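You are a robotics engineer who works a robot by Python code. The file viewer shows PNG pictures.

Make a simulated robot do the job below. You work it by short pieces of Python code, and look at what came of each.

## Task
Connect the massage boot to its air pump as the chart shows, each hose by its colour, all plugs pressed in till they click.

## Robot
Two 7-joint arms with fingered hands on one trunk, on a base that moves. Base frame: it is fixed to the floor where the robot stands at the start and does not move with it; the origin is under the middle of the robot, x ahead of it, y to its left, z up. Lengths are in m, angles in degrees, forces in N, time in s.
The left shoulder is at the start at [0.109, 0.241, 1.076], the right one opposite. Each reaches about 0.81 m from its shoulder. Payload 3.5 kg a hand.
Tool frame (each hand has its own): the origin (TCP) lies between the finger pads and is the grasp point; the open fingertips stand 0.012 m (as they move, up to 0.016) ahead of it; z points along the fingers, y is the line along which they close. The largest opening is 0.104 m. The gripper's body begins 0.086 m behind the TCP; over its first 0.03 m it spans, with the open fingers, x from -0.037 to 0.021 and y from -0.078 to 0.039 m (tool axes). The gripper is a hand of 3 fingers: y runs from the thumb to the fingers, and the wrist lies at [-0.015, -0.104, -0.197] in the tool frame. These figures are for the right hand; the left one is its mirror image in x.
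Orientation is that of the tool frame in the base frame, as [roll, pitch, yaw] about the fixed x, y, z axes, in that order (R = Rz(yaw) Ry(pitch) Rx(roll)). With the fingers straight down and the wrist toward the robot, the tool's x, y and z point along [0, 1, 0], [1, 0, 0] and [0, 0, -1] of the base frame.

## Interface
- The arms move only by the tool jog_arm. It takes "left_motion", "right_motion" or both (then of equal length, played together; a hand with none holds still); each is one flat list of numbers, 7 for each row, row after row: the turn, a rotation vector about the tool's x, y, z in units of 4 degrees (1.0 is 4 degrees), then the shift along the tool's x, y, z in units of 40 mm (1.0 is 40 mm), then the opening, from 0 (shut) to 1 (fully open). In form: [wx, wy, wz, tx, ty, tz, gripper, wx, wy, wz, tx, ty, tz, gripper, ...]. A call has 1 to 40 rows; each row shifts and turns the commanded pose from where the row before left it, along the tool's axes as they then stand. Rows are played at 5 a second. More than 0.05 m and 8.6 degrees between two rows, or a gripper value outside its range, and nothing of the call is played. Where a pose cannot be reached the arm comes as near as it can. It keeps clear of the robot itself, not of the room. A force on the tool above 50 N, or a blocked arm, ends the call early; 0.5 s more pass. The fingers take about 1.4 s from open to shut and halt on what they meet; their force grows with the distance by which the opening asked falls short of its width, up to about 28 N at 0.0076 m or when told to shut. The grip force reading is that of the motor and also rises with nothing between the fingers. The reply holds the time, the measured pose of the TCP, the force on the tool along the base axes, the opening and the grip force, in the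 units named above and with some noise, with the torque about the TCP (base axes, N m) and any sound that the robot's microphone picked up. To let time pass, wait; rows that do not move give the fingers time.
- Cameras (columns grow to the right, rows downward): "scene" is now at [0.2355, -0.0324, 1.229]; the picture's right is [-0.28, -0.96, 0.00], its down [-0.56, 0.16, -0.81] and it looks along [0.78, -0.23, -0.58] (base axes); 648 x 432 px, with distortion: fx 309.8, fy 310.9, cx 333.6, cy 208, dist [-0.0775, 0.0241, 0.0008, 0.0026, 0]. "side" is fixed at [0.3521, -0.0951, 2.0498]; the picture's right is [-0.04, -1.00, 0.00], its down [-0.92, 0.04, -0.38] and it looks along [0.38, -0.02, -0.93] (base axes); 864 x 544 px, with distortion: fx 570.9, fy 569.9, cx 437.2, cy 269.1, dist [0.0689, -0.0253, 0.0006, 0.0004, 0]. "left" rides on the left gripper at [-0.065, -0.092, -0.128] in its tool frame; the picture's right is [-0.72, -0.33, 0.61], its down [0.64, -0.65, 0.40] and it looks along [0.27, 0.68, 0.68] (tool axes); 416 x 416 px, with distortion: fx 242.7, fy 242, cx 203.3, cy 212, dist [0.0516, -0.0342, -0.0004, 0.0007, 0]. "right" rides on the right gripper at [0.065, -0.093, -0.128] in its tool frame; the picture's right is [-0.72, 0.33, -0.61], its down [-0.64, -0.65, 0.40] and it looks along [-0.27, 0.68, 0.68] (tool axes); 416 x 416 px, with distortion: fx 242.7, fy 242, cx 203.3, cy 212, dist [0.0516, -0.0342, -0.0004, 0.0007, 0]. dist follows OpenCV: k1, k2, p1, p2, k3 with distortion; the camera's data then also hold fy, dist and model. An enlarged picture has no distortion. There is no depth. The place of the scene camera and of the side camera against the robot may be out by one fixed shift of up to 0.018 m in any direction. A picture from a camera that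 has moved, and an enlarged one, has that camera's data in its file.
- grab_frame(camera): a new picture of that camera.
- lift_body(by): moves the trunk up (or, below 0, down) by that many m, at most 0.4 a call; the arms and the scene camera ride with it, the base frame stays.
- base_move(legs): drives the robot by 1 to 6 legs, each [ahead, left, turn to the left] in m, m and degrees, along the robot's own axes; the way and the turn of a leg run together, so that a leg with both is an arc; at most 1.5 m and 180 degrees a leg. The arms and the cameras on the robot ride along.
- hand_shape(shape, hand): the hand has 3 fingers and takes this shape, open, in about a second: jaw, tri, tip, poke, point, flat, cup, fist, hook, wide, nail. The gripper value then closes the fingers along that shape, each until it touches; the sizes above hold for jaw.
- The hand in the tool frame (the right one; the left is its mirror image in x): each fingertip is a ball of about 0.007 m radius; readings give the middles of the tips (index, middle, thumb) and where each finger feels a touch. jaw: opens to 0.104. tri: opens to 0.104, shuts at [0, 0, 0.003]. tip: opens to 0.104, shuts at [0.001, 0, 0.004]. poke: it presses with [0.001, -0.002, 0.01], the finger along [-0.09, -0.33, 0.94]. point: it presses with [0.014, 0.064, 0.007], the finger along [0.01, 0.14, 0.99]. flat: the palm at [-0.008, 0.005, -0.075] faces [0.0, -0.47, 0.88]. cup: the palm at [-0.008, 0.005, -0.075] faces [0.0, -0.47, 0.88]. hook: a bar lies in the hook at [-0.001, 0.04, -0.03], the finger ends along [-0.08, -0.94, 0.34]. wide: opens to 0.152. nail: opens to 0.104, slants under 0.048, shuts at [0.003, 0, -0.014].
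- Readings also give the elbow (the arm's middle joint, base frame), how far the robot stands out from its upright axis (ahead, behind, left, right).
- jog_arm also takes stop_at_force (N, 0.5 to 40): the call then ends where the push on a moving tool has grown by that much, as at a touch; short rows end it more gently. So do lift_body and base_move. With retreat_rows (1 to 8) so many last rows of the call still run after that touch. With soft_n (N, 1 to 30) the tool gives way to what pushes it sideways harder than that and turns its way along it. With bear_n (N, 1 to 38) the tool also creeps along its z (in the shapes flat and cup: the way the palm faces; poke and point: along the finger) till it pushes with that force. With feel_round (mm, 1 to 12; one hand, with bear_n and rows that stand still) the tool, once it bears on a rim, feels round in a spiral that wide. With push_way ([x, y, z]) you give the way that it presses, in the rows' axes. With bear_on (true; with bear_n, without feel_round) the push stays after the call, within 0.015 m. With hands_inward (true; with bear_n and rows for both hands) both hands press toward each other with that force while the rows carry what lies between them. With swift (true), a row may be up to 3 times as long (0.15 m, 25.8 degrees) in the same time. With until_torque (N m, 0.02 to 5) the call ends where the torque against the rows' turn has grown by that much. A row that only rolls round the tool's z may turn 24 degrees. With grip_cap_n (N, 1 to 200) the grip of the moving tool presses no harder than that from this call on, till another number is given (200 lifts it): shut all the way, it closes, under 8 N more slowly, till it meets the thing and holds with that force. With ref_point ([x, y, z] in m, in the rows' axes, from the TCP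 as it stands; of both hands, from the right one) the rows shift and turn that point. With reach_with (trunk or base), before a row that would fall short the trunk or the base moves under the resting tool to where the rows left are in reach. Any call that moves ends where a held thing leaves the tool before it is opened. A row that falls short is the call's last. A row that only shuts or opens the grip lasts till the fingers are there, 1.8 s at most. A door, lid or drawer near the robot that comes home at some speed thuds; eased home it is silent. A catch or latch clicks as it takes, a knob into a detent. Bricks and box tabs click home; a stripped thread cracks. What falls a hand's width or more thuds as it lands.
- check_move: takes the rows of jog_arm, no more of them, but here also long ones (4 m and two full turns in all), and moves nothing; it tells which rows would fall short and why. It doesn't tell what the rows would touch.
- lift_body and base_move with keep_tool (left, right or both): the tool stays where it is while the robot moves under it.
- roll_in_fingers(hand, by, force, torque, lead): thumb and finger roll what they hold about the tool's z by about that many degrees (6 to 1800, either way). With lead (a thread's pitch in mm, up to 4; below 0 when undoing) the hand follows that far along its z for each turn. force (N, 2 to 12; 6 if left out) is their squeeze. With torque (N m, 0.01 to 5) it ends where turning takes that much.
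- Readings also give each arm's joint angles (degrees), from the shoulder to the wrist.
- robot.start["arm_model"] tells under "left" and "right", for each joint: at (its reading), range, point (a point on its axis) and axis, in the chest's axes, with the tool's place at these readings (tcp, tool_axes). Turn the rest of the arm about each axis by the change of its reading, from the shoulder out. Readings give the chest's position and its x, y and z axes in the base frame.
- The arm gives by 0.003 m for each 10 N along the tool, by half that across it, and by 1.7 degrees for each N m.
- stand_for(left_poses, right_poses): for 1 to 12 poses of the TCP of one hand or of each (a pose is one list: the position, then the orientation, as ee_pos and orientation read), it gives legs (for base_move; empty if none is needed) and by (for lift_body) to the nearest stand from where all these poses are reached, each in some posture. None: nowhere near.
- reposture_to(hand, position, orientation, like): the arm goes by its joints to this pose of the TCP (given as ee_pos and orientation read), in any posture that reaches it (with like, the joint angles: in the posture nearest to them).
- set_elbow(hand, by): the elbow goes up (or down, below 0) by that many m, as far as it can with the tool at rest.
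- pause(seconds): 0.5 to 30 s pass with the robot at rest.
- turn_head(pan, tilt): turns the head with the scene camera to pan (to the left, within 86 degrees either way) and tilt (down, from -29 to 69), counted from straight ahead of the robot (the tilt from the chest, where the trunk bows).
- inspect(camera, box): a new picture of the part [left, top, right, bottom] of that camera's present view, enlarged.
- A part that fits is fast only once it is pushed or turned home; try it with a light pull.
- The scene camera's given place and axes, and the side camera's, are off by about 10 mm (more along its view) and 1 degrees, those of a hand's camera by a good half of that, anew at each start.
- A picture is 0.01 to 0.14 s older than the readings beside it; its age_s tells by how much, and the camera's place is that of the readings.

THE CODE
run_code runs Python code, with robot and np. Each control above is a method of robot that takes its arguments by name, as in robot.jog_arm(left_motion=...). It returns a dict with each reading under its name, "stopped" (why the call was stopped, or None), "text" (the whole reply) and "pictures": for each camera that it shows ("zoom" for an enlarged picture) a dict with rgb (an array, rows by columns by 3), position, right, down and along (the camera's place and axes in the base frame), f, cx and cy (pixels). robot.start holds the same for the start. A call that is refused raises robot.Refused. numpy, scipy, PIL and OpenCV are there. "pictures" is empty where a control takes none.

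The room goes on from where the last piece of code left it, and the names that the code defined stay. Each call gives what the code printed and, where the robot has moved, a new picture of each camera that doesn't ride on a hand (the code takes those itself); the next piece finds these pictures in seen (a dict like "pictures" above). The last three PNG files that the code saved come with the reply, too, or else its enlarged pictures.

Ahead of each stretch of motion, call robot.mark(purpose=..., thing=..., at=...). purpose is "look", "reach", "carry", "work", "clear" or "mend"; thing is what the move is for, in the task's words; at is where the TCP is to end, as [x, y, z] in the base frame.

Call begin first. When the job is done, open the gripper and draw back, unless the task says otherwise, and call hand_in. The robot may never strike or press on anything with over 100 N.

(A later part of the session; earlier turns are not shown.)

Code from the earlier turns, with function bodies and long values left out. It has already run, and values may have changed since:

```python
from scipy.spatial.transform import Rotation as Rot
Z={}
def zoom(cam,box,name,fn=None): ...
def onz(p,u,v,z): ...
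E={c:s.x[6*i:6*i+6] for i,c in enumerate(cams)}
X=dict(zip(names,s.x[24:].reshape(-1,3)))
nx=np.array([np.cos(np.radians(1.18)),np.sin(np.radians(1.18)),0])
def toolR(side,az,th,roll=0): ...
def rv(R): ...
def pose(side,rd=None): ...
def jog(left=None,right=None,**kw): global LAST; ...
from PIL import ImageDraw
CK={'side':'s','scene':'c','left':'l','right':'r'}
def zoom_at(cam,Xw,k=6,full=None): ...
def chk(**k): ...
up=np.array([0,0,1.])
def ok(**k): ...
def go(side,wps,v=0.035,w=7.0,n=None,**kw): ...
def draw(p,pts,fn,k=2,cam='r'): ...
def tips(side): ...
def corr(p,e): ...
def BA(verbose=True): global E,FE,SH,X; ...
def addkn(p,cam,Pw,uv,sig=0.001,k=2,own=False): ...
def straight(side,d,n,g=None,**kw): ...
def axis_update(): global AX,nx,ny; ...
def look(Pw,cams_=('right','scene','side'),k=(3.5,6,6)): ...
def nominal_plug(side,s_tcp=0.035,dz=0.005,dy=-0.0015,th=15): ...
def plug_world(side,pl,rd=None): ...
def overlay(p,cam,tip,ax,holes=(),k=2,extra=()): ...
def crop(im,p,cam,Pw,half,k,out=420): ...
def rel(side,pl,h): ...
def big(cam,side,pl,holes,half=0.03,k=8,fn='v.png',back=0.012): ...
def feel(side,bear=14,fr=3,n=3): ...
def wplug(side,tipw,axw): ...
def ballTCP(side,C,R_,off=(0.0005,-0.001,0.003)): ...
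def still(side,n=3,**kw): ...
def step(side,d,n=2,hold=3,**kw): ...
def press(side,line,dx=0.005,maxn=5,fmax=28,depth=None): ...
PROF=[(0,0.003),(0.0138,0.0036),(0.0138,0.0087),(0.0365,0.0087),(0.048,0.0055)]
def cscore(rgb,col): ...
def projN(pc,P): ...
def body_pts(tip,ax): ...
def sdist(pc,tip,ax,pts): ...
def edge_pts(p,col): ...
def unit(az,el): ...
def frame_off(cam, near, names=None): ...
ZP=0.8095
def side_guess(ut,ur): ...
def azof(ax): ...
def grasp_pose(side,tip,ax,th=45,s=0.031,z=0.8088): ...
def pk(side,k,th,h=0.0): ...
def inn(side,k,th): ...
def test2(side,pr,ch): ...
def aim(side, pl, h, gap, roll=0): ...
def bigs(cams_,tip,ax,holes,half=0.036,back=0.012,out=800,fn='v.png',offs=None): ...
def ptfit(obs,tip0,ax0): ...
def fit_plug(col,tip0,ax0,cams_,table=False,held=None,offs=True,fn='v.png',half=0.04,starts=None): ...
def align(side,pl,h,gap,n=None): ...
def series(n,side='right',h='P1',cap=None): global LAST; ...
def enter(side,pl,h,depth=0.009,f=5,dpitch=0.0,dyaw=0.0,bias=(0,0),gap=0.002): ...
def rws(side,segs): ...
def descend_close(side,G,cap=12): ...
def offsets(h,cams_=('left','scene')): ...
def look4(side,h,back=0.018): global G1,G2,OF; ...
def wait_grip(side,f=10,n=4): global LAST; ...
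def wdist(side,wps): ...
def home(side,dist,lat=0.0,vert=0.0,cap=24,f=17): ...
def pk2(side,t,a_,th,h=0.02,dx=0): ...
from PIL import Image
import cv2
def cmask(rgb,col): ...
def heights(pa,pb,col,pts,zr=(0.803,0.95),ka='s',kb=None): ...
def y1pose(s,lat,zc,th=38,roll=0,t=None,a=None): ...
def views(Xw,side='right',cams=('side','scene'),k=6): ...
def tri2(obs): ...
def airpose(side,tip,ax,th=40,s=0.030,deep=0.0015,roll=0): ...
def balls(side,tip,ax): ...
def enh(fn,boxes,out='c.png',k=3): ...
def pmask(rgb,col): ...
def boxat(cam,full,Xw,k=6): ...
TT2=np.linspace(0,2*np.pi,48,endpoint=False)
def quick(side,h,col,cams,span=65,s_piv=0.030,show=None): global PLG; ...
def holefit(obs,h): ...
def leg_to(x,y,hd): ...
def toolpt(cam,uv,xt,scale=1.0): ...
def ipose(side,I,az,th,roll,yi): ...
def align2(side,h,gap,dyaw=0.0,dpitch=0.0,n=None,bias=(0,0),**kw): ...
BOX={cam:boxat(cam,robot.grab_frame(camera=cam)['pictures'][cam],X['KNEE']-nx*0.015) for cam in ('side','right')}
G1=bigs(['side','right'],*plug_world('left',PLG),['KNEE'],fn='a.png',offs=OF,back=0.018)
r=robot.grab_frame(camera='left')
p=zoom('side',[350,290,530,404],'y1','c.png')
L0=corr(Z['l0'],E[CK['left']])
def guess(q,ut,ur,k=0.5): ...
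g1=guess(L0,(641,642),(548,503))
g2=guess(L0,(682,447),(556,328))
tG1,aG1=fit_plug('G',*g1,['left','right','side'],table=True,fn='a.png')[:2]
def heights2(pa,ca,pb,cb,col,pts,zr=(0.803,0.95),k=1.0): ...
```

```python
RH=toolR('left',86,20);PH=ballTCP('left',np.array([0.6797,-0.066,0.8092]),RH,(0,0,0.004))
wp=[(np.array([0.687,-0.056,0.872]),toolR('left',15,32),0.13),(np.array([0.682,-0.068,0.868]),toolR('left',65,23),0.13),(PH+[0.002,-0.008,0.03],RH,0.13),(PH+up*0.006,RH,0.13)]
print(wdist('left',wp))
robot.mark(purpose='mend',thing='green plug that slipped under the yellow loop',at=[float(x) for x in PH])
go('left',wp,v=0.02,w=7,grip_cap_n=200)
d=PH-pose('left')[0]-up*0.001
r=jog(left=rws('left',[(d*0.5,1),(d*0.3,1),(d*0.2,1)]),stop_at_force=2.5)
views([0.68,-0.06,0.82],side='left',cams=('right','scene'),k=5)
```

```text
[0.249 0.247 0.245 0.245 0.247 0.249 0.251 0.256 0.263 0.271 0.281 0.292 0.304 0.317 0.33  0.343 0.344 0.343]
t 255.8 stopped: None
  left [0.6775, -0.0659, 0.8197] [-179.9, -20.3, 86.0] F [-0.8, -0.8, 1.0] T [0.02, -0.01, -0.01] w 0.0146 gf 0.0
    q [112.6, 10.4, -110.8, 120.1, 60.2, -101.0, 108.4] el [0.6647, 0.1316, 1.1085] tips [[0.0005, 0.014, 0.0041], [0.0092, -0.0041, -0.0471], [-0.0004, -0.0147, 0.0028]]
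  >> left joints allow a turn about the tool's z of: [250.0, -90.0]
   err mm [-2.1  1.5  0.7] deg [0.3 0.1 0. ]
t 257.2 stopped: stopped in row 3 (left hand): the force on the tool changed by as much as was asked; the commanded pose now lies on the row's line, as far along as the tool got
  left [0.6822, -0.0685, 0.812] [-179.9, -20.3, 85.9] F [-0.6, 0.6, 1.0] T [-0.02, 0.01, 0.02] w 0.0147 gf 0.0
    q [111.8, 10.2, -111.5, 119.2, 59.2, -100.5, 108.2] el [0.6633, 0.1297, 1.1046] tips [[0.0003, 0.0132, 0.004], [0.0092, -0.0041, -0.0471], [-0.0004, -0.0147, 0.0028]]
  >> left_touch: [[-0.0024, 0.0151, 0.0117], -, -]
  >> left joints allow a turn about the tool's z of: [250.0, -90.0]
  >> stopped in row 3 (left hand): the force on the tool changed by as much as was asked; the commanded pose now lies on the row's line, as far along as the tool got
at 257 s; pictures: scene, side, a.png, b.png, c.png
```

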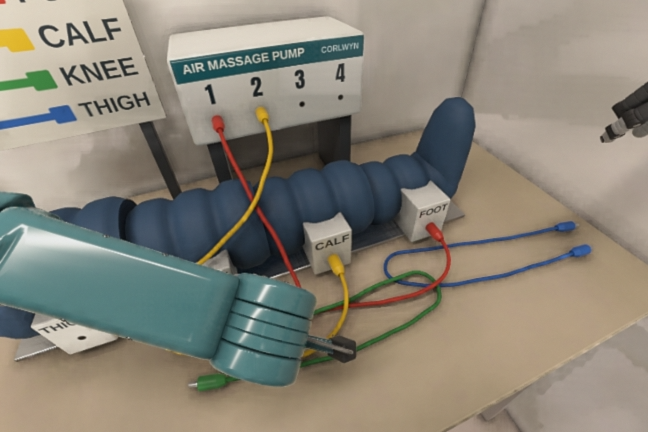

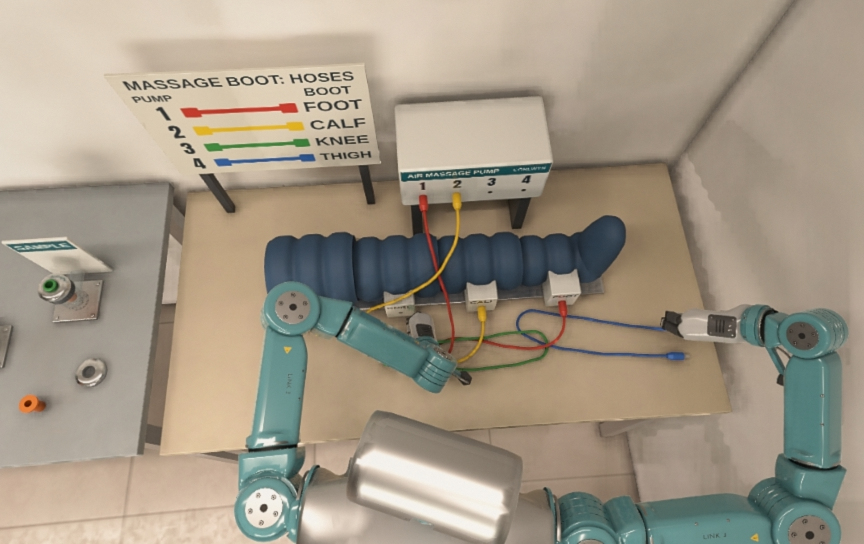

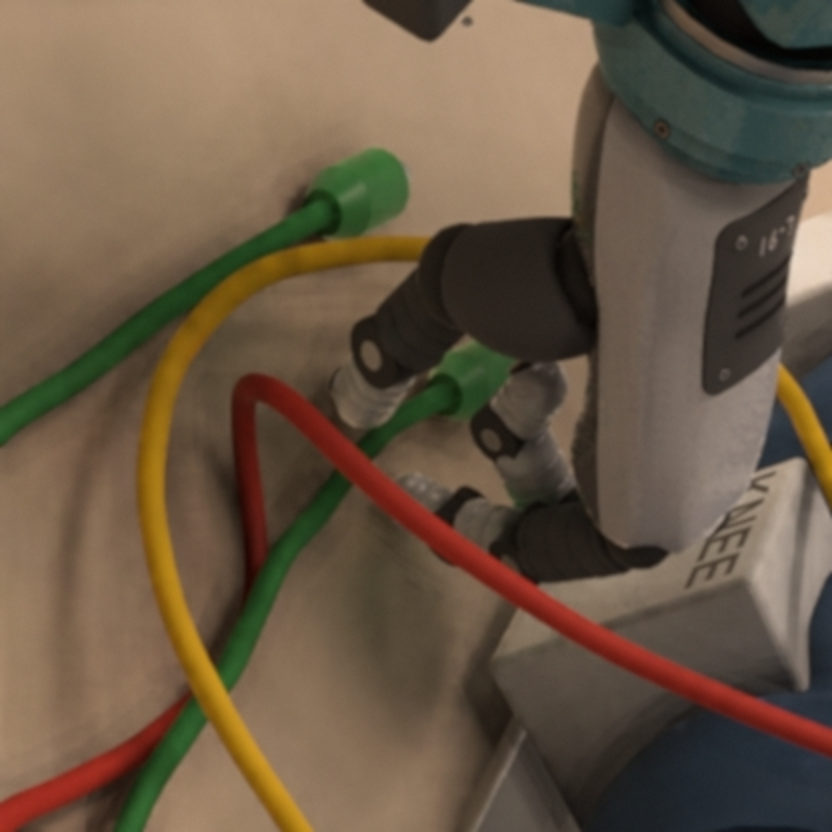

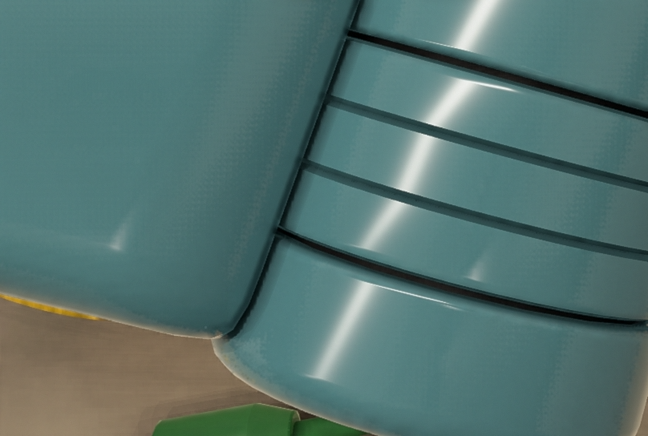

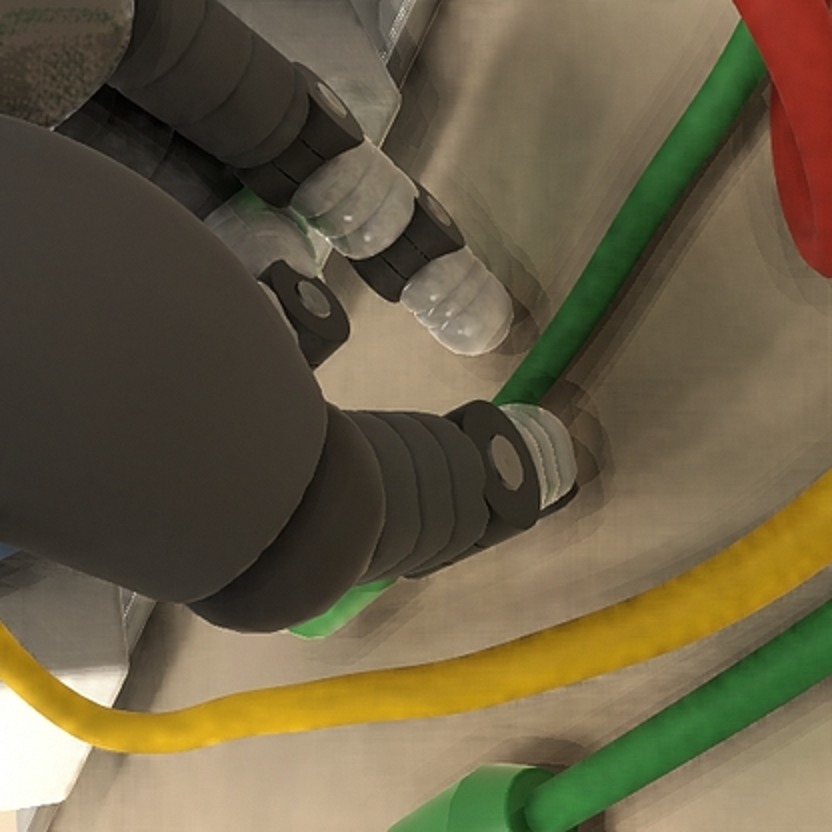

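```python
P_,R_=pose('left');Pd=P_+np.array([-0.003,-0.053,0.003])
robot.mark(purpose='mend',thing='green plug that slipped under the yellow loop',at=[float(x) for x in Pd])
jog(left=[0,0,0,0,0,0,0.0],grip_cap_n=9)
go('left',[(P_+[0,-0.01,0.002],R_,0),(Pd,toolR('left',88,18),0)],v=0.012)
views([0.68,-0.08,0.82],side='left',cams=('right','scene'),k=5)
```

```text
t 258.5 stopped: None
  left [0.6803, -0.0683, 0.8133] [180.0, -20.3, 86.1] F [0.4, -1.1, 3.1] T [-0.02, 0.03, 0.01] w 0.0 gf 8.9
    q [111.8, 10.2, -111.4, 119.3, 59.2, -100.6, 108.3] el [0.6633, 0.1297, 1.1046] tips [[-0.0005, 0.007, 0.0049], [0.0094, -0.0025, -0.048], [-0.0005, -0.0072, 0.0034]]
  >> left_mean force: [0.89, -0.24, 2.91]
  >> left_touch: [-, -, [-0.0035, -0.0118, 0.0128]]
  >> right_mean force: [-0.12, 0.16, -0.26]
  >> left joints allow a turn about the tool's z of: [250.0, -90.0]
t 260.4 stopped: None
  left [0.6788, -0.1199, 0.8144] [-179.7, -18.1, 87.6] F [-0.2, 0.8, -0.3] T [0.01, -0.01, -0.01] w 0.0 gf 4.5
    q [109.4, 2.6, -107.7, 109.7, 61.1, -101.3, 108.1] el [0.659, 0.0888, 1.0966] tips [[-0.0022, 0.0053, 0.0053], [0.0081, -0.0027, -0.056], [-0.0012, -0.0089, 0.0039]]
  >> left joints allow a turn about the tool's z of: [210.0, -90.0]
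   err mm [-0.4  1.6 -0.6] deg [ 0.1  0.3 -0.3]
at 260 s; pictures: scene, side, a.png, b.png, c.png
```

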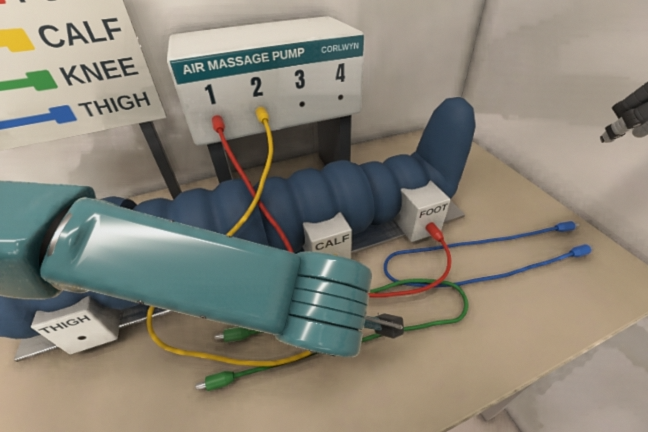

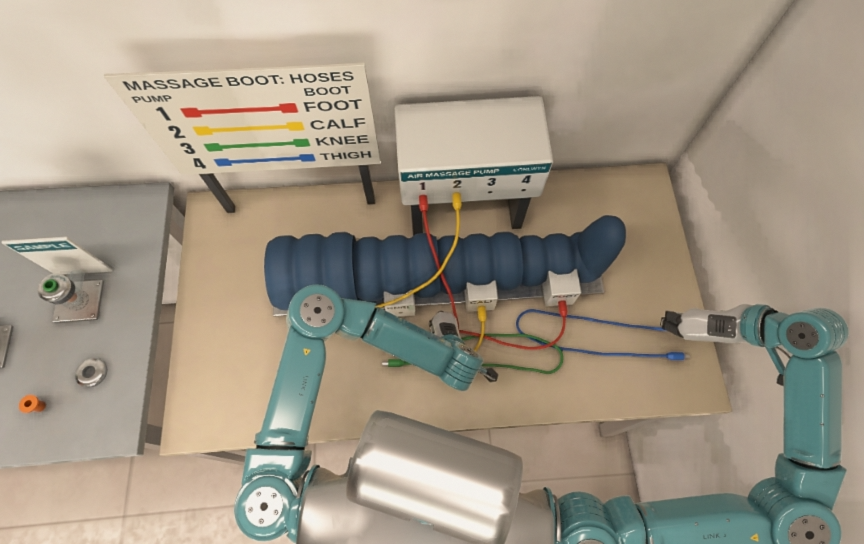

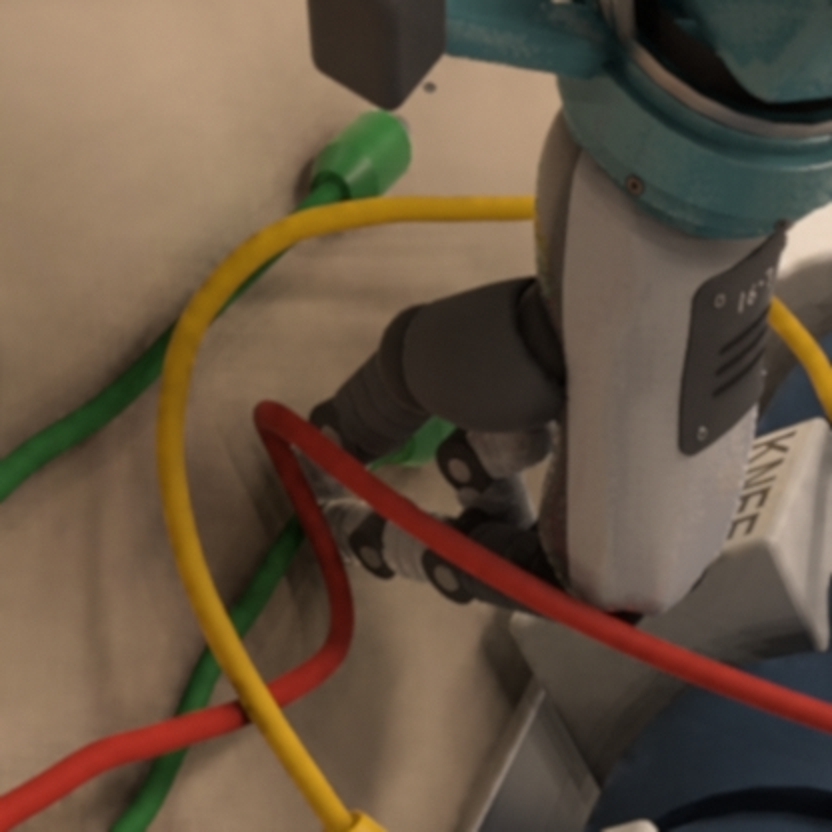

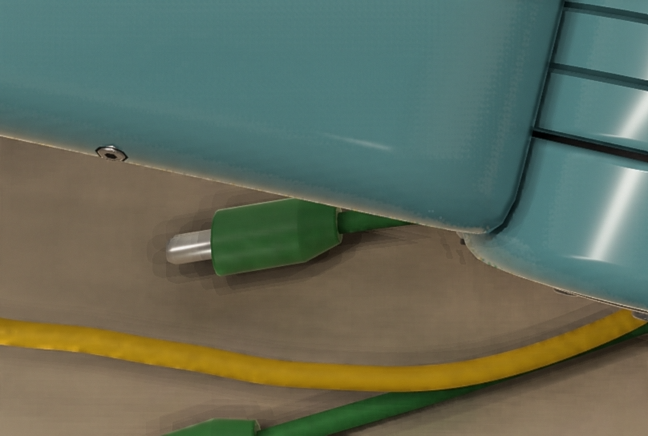

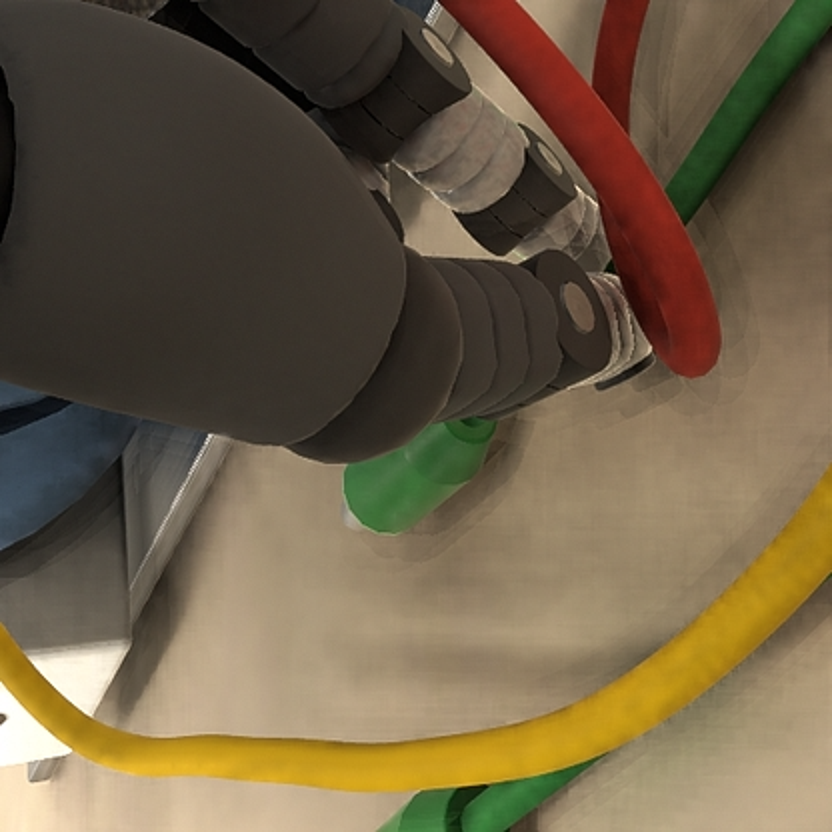

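```python
t_,a_=fit_plug('G',tG1+[-0.003,-0.051,0],aG1,['scene','left'],table=True,fn='a.png')[:2]
G=grasp_pose('left',t_,a_,26,s=0.028,z=0.8088);P_,R_=pose('left')
robot.mark(purpose='reach',thing='green plug for KNEE',at=[float(x) for x in G[0]])
jog(left=[0,0,0,0,0,0,0.12],grip_cap_n=200)
wp=[(P_+[0,0.012,0.012],R_,0.2),(G[0]+up*0.016-a_*0.008,G[1],0.22),(G[0]+up*0.009,G[1],0.22)]
go('left',wp,v=0.016)
t_,a_=fit_plug('G',t_,a_,['scene','left','right'],table=True,fn='a.png')[:2];balls('left',t_,a_)
```

```text
scene frame offset mm [-0.1 -0.2] n 3 spread [0.1 0.1]
left frame offset mm [ 1.1 -0.5] n 1 spread [0. 0.]
  scene inliers 354 / 638 extra offset mm [0.3 0. ]
  left inliers 244 / 384 extra offset mm [-0.7  0.3]
tip [ 0.6922 -0.0326  0.8095] az 79.0 el 0.0 sd mm [0.2 0.3 4. ] deg [ 0.2 10. ]
t 261.8 stopped: None
  left [0.6789, -0.1202, 0.8144] [-179.6, -18.0, 87.6] F [0.4, 0.0, -0.9] T [0.0, -0.03, 0.0] w 0.0125 gf 0.2
    q [109.5, 2.6, -107.7, 109.7, 61.0, -101.3, 108.1] el [0.659, 0.0888, 1.0966] tips [[0.0002, 0.0125, 0.0041], [0.0091, -0.0042, -0.0486], [0.0, -0.0144, 0.0018]]
  >> left_mean force: [0.26, 0.0, -0.11]
  >> right_mean force: [0.01, -0.16, -0.05]
  >> left joints allow a turn about the tool's z of: [210.0, -90.0]
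t 263.2 stopped: None
  left [0.6868, -0.06, 0.8198] [179.3, -26.1, 79.5] F [0.2, 0.7, -0.4] T [0.01, -0.03, 0.03] w 0.0212 gf 0.0
    q [114.1, 9.4, -113.0, 120.2, 58.1, -100.9, 101.4] el [0.6627, 0.1274, 1.1173] tips [[0.0, 0.0177, 0.0039], [0.0091, -0.0043, -0.0473], [0.0011, -0.0184, 0.0025]]
  >> left joints allow a turn about the tool's z of: [240.0, -90.0]
   err mm [-0.4  0.7 -0.6] deg [-0.  -0.6  0.2]
scene frame offset mm [ 0.  -0.3] n 3 spread [0.1 0.1]
left frame offset mm [ 1.  -1.2] n 1 spread [0. 0.]
right frame offset mm [3.7 2.5] n 1 spread [0. 0.]
  scene inliers 34 / 464 extra offset mm [-0.  -0.1]
  left inliers 301 / 505 extra offset mm [-0.9 -0.3]
  right inliers 74 / 250 extra offset mm [-1.2 -0.4]
tip [ 0.6898 -0.0299  0.8095] az 80.5 el 0.0 sd mm [0.2 0.2 4. ] deg [ 0.3 10. ]
  ball 0 s 0.0288 lat -0.0198 up 0.007
  ball 2 s 0.0276 lat 0.0163 up 0.0083
at 263 s; pictures: scene, side, a.png
```

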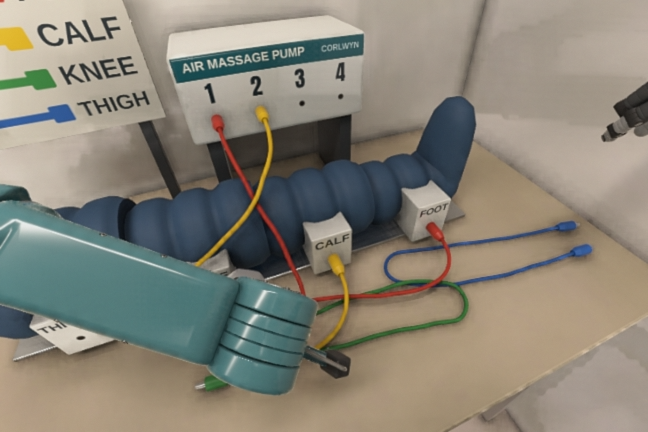

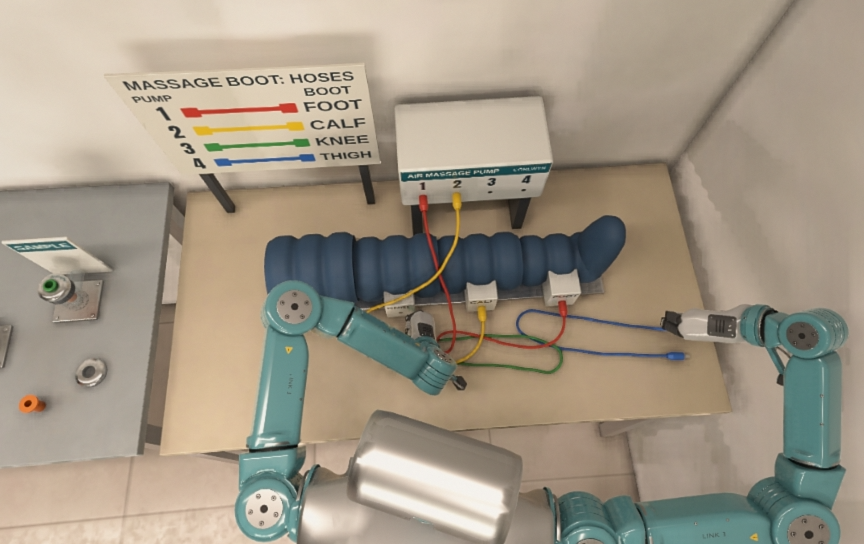

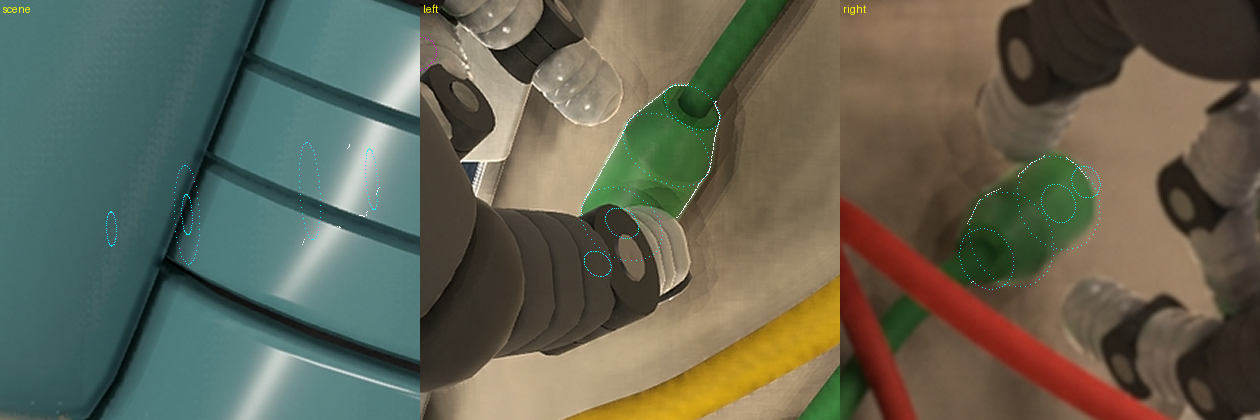

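```python
t_,a_=fit_plug('G',t_,a_,['left','right'],table=True,offs=False,fn='b.png')[:2];balls('left',t_,a_)
G=grasp_pose('left',t_,a_,26,s=0.028,z=0.8088);P_,R_=pose('left');d=G[0]-P_;d[2]=0.8098-P_[2];print(d*1000)
dh=d*[1,1,0];dv=d*[0,0,1]
r=jog(left=rws('left',[(dh+dv*0.45,1),(dv*0.25,1),(dv*0.1,1),(dv*0.1,1),(dv*0.1,1)]),stop_at_force=2.0)
balls('left',t_,a_)
jog(left=[0,0,0,0,0,0,0.0]*2,grip_cap_n=14);wait_grip('left',11,2);balls('left',t_,a_)
G2=bigs(['right','left'],t_,a_,[],fn='a.png',back=0.024,offs={'right':np.array([0.0009,0.0009])})
```

```text
left inliers 301 / 453 extra offset mm [ 0.6 -0.5]
  right inliers 105 / 250 extra offset mm [ 0.3 -0.6]
tip [ 0.6913 -0.03    0.8095] az 80.3 el 0.0 sd mm [0.4 0.5 4. ] deg [ 0.2 10. ]
  ball 0 s 0.029 lat -0.0184 up 0.007
  ball 2 s 0.0279 lat 0.0177 up 0.0083
[  0.1905   1.884  -10.    ]
t 264.9 stopped: stopped in row 5 (left hand): the force on the tool changed by as much as was asked; the commanded pose now lies on the row's line, as far along as the tool got
  left [0.6871, -0.0606, 0.8134] [179.4, -26.1, 79.6] F [0.0, -0.6, 0.0] T [0.02, 0.0, -0.04] w 0.0221 gf 0.1
    q [113.1, 9.5, -113.8, 120.1, 57.0, -100.7, 101.8] el [0.6654, 0.1302, 1.1076] tips [[0.0, 0.0177, 0.0039], [0.0091, -0.0043, -0.0473], [0.0003, -0.0185, 0.0029]]
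  >> left_touch: [-, -, [-0.0032, -0.0234, 0.0119]]
  >> left joints allow a turn about the tool's z of: [240.0, -90.0]
  >> stopped in row 5 (left hand): the force on the tool changed by as much as was asked; the commanded pose now lies on the row's line, as far along as the tool got
  ball 0 s 0.0295 lat -0.0188 up 0.0006
  ball 2 s 0.0291 lat 0.0174 up 0.0013
t 265.8 stopped: None
  left [0.6874, -0.0605, 0.8137] [179.2, -26.1, 79.7] F [0.5, 0.3, 2.3] T [-0.01, -0.01, -0.03] w 0.0146 gf 6.5
    q [113.1, 9.5, -113.9, 120.1, 57.0, -100.7, 101.8] el [0.6654, 0.1302, 1.1076] tips [[-0.0025, 0.012, 0.0036], [0.0093, -0.0041, -0.0499], [0.0001, -0.0162, 0.0031]]
  >> left_mean force: [0.45, 0.34, 1.3]
  >> left_touch: [[-0.0021, 0.0074, 0.0049], -, [0.0001, -0.0108, 0.0031]]
  >> right_mean force: [0.02, 0.32, 0.21]
  >> left joints allow a turn about the tool's z of: [240.0, -90.0]
grip 5.5 0.0134
grip 6.2 0.0135
  ball 0 s 0.0301 lat -0.0128 up 0.0002
  ball 2 s 0.0296 lat 0.0151 up 0.0011
at 267 s; pictures: scene, side, b.png, a.png
```

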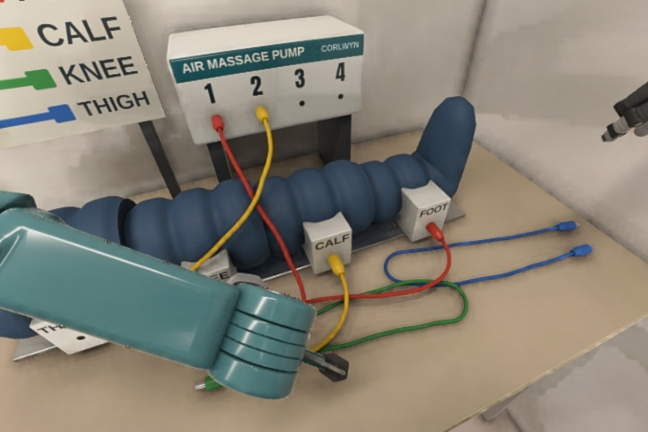

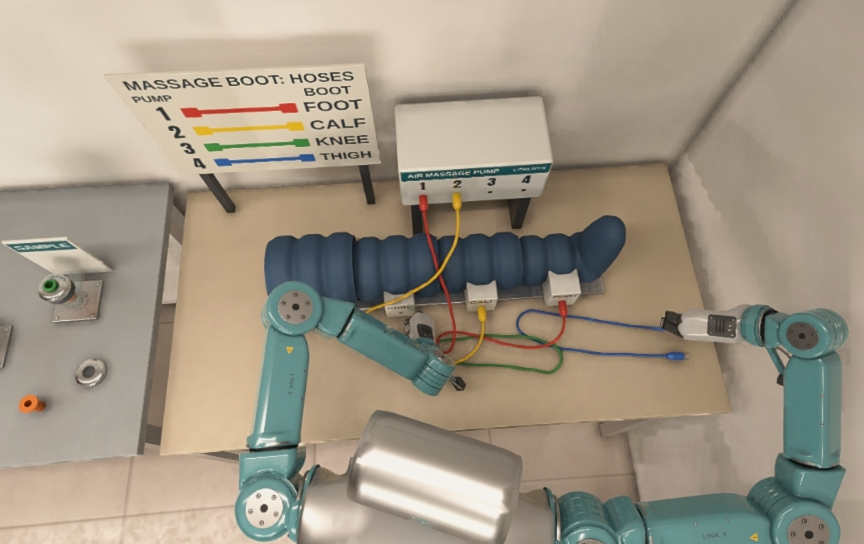

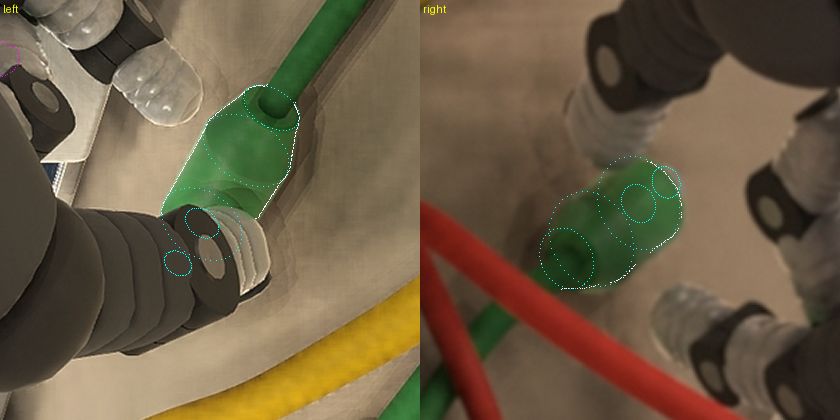

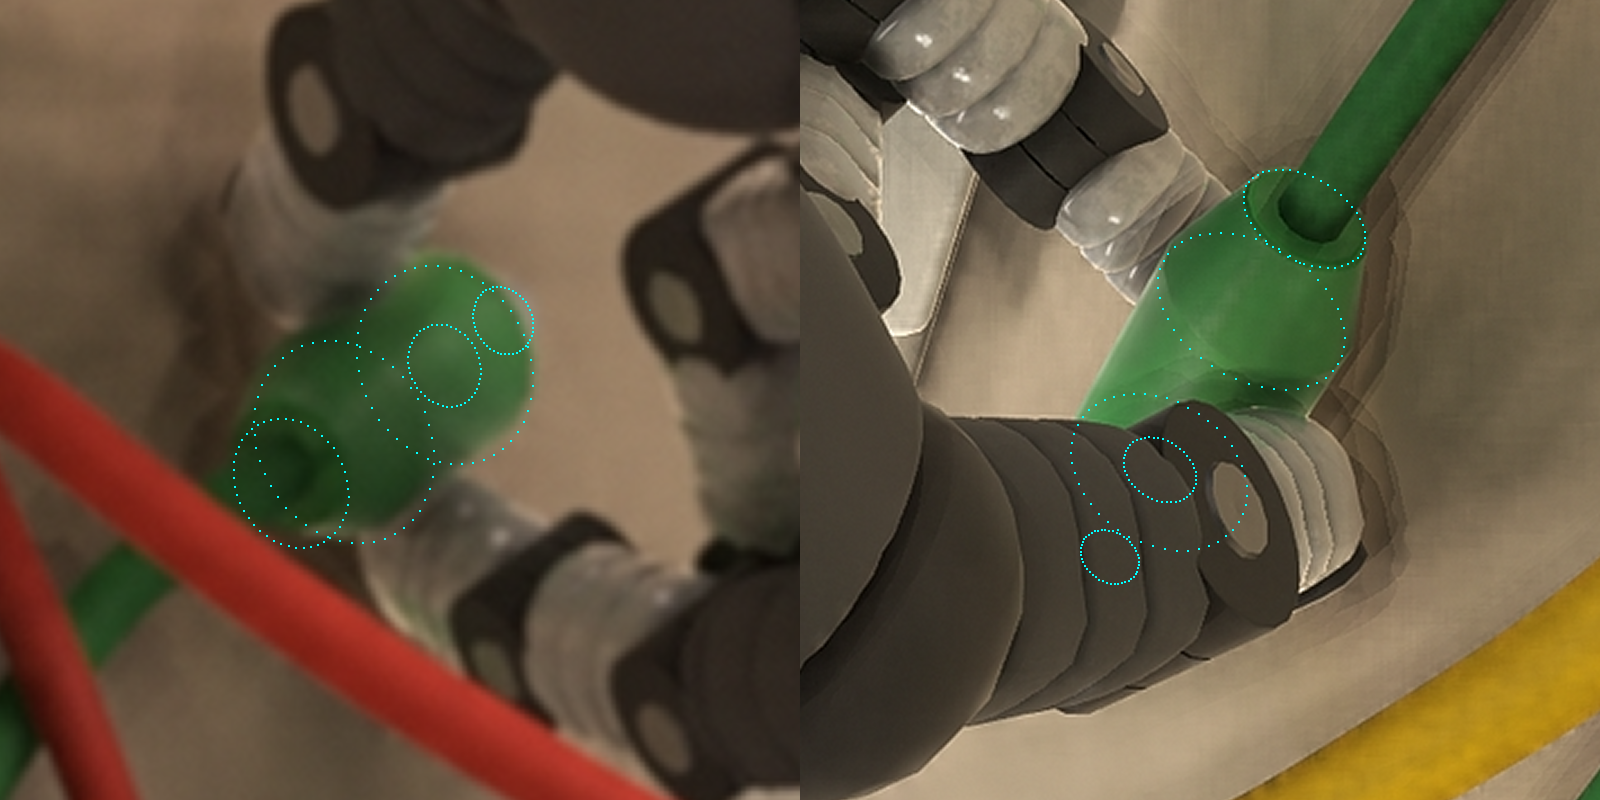

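```python
P_,R_=pose('left');R2=Rot.from_rotvec(a_*np.radians(2.5)).as_matrix()@R_
rot=[float(x) for x in np.degrees(rv(R_.T@R2))/4]
jog(left=[0,0,0,0,0,0,0.21]+rot+[0,0,0,0.21],grip_cap_n=16)
pw=[float(x) for x in R2.T@-up]
r=jog(left=[0,0,0,0,0,0,0.21]*4,bear_n=8,push_way=pw);balls('left',t_,a_)
```

```text
t 268.6 stopped: None
  left [0.6873, -0.0602, 0.8139] [-177.7, -25.7, 78.3] F [1.0, -0.4, 0.8] T [0.01, -0.02, -0.04] w 0.02 gf 0.1
    q [113.1, 10.5, -112.8, 119.1, 58.9, -99.3, 99.2] el [0.6639, 0.1314, 1.1095] tips [[0.0005, 0.0167, 0.0043], [0.007, -0.0023, -0.0572], [-0.0001, -0.019, 0.0033]]
  >> left_touch: [[-0.0035, 0.0172, 0.0121], -, -]
  >> left joints allow a turn about the tool's z of: [240.0, -90.0]
t 270.0 stopped: None
  left [0.6882, -0.0604, 0.8124] [-177.9, -25.9, 78.6] F [1.0, 0.6, 9.2] T [0.0, -0.17, -0.02] w 0.0177 gf 0.0
    q [113.0, 10.4, -112.8, 118.8, 58.8, -99.4, 99.2] el [0.6646, 0.1348, 1.1089] tips [[0.0006, 0.0151, 0.0041], [0.007, -0.0023, -0.0572], [-0.0001, -0.019, 0.0033]]
  >> left_mean force: [0.77, 0.48, 6.73]
  >> left_touch: [[-0.003, 0.0162, 0.0124], -, -]
  >> right_mean force: [0.02, 0.07, 0.14]
  >> left joints allow a turn about the tool's z of: [240.0, -90.0]
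  ball 0 s 0.0284 lat -0.0171 up -0.001
  ball 2 s 0.0289 lat 0.017 up 0.0005
at 270 s; pictures: scene, side
```

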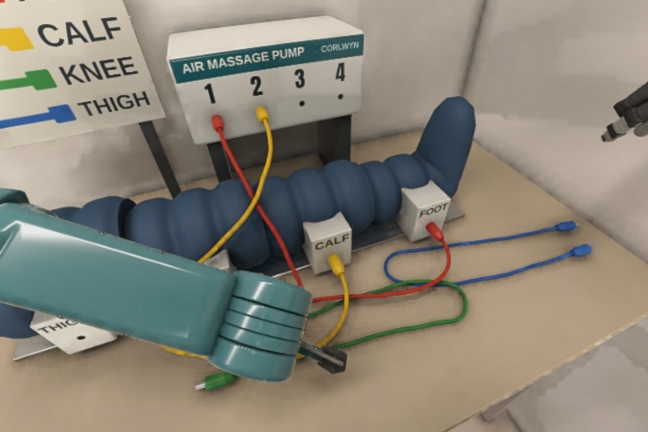

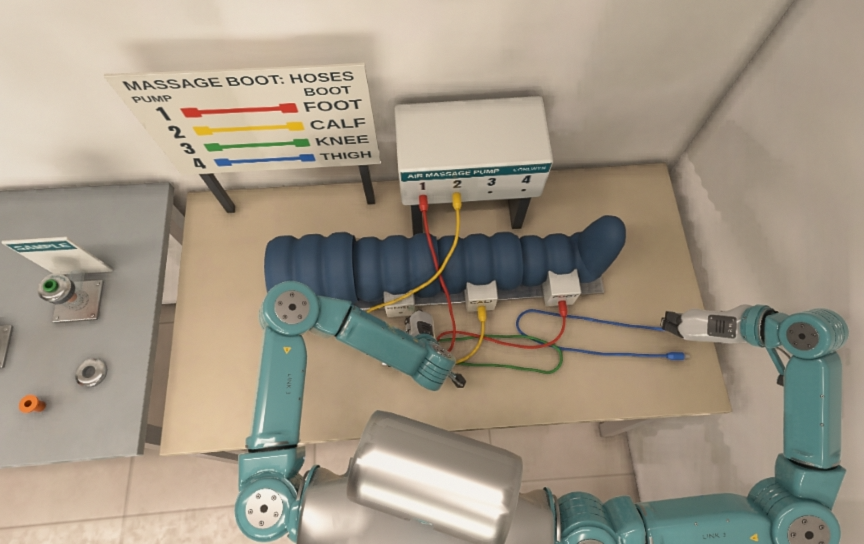

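```python
P_,R_=pose('left');R2=Rot.from_rotvec(a_*np.radians(-1.2)).as_matrix()@R_
rot=[float(x) for x in np.degrees(rv(R_.T@R2))/4]
r=jog(left=rot+[0,0,0,0.21]+[0,0,0,0,0,0,0.21]+[0,0,0,0,0,0,0.0]*3,bear_n=8,push_way=pw,grip_cap_n=16);balls('left',t_,a_)
G2=bigs(['right','left'],t_,a_,[],fn='a.png',back=0.024,offs={'right':np.array([0.0009,0.0009])})
```

```text
t 271.9 stopped: None
  left [0.6885, -0.0581, 0.8148] [-179.3, -25.9, 78.8] F [2.4, 3.6, 11.3] T [0.03, -0.17, 0.1] w 0.0121 gf 16.1
    q [113.1, 10.2, -113.2, 119.6, 57.6, -100.0, 100.2] el [0.6616, 0.1329, 1.1104] tips [[-0.003, 0.012, 0.0044], [0.0092, -0.0024, -0.0554], [-0.0012, -0.0149, 0.0029]]
  >> left_mean force: [1.95, 2.28, 8.98]
  >> left_touch: [[-0.0039, 0.0104, 0.008], -, [-0.0007, -0.0103, 0.0024]]
  >> right_mean force: [0.05, 0.02, 0.05]
  >> left joints allow a turn about the tool's z of: [240.0, -90.0]
  ball 0 s 0.0292 lat -0.0139 up -0.0001
  ball 2 s 0.0277 lat 0.0129 up 0.0023
at 272 s; pictures: scene, side, a.png
```

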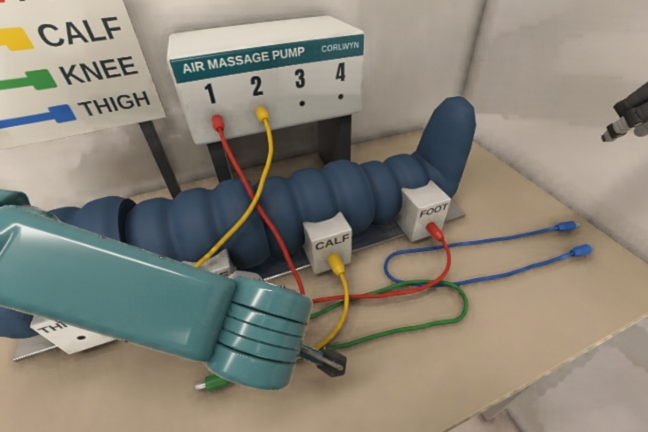

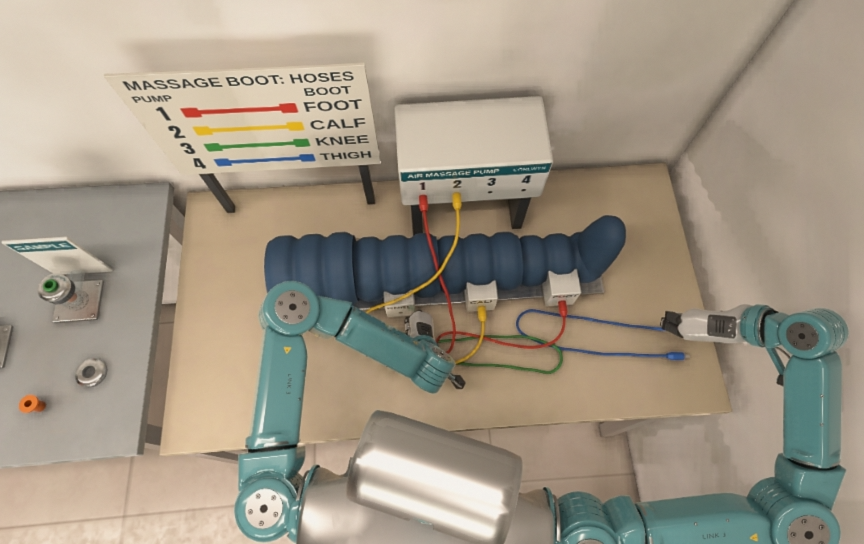

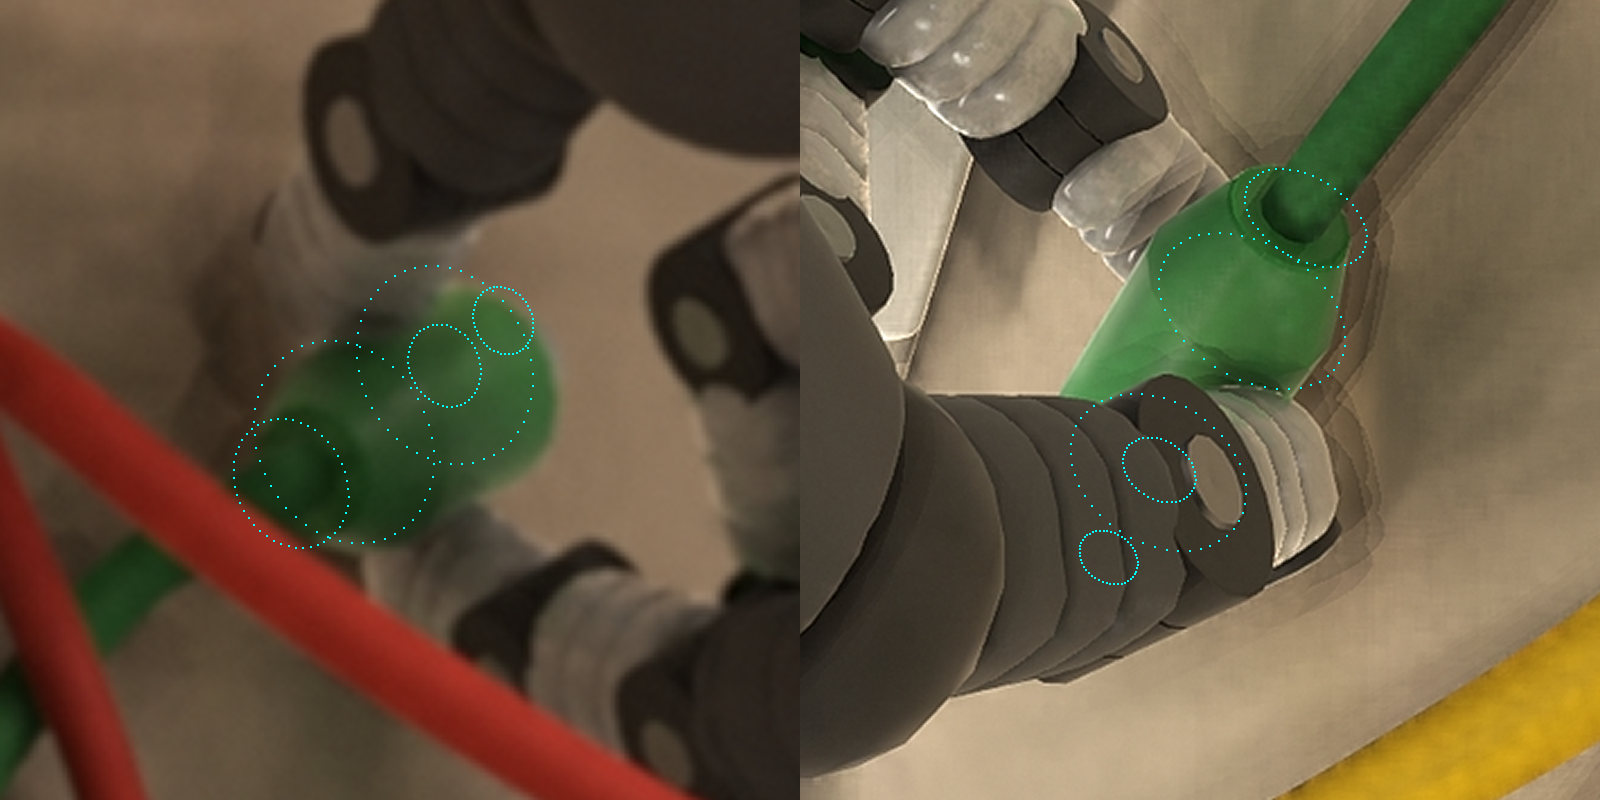

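```python
P_,R_=pose('left');c=P_+R_@np.array([-0.0015,-0.0012,0.003]);ax=unit(np.radians(78),np.radians(0))
PLG=wplug('left',c+ax*0.0285,ax)
R2=toolR('left',AX-3,28,2);P2=X['KNEE']-nx*0.009-R2@PLG[0]
wp=[(P_+[0,0,0.018],toolR('left',74,26),0),(np.array([0.690,-0.054,0.846]),toolR('left',38,27,1),0),(P2-nx*0.004,toolR('left',8,28,2),0),(P2,R2,0)]
robot.mark(purpose='carry',thing='green plug to the KNEE socket',at=[float(x) for x in P2])
go('left',wp,v=0.016,w=7,grip_cap_n=15)
rel('left',PLG,'KNEE')
OF={'right':np.array([0.0009,0.0009])}
def look2(side,h,cams,half=0.036,back=0.018,out=800,fn='a.png'):
    # fast look: fixed boxes, pictures first, drawing afterwards
    global G1
    ps=[robot.inspect(camera=cam,box=BOX[cam])['pictures']['zoom'] for cam in cams]
    tip,ax=plug_world(side,PLG);M=Image.new('RGB',(out*len(cams),out));G1={}
    for i,(cam,p) in enumerate(zip(cams,ps)):
        mid=tip-ax*back;pc=corr(p,E[CK[cam]]);sc=p['f']/((mid-pc['position'])@pc['along'])
        if cam in OF: pc['cx']+=OF[cam][0]*sc;pc['cy']+=OF[cam][1]*sc
        c=projN(pc,mid[None])[0];hh=half*sc;k=out/(2*hh)
        im=Image.fromarray(cv2.warpAffine(p['rgb'],np.array([[k,0,-(c[0]-hh)*k],[0,k,-(c[1]-hh)*k]]),(out,out),flags=cv2.INTER_CUBIC));d=ImageDraw.Draw(im)
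        u=np.cross(ax,up);u/=np.linalg.norm(u);cc=np.outer(np.cos(TT2),u)+np.outer(np.sin(TT2),np.cross(ax,u))
        for pts3,colr in [(tip-ax*s_+cc*r_,'cyan') for s_,r_ in PROF]+[(X[h]+0.0045*(np.outer(np.cos(TT2),ny)+np.outer(np.sin(TT2),up)),'magenta')]:
            for u_1,v_1 in (projN(pc,pts3)-c+hh)*k: d.rectangle([u_1-.5,v_1-.5,u_1+.5,v_1+.5],fill=colr)
        M.paste(im,(out*i,0));q=dict(pc);q['f']=pc['f']*k;q['cx']=(pc['cx']-c[0]+hh)*k+out*i;q['cy']=(pc['cy']-c[1]+hh)*k;G1[cam]=q
    M.save(fn,compress_level=1)
look2('left','KNEE',('side','right'))
```

```text
t 275.3 stopped: None
  left [0.6976, -0.0494, 0.8403] [-177.7, -27.5, -2.9] F [0.6, -0.2, 0.4] T [0.05, -0.01, 0.06] w 0.0112 gf 7.1
    q [127.5, 42.3, -128.0, 133.4, 42.6, -33.5, 24.5] el [0.6113, 0.2997, 1.1554] tips [[0.0001, 0.0113, 0.0042], [0.0089, -0.0022, -0.0595], [-0.0009, -0.016, 0.004]]
  >> left_touch: [[-0.0011, 0.0074, 0.0037], -, [0.0001, -0.0098, 0.0032]]
  >> left joints allow a turn about the tool's z of: [20.0, -80.0]
   err mm [-0.5 -0.8 -5. ] deg [ 0.1  0.5 -0. ]
tip rel hole mm (in,left,up) [-9.5 -0.8 -5.2] yaw,pitch -4.2 1.6
at 275 s; pictures: scene, side, a.png
```

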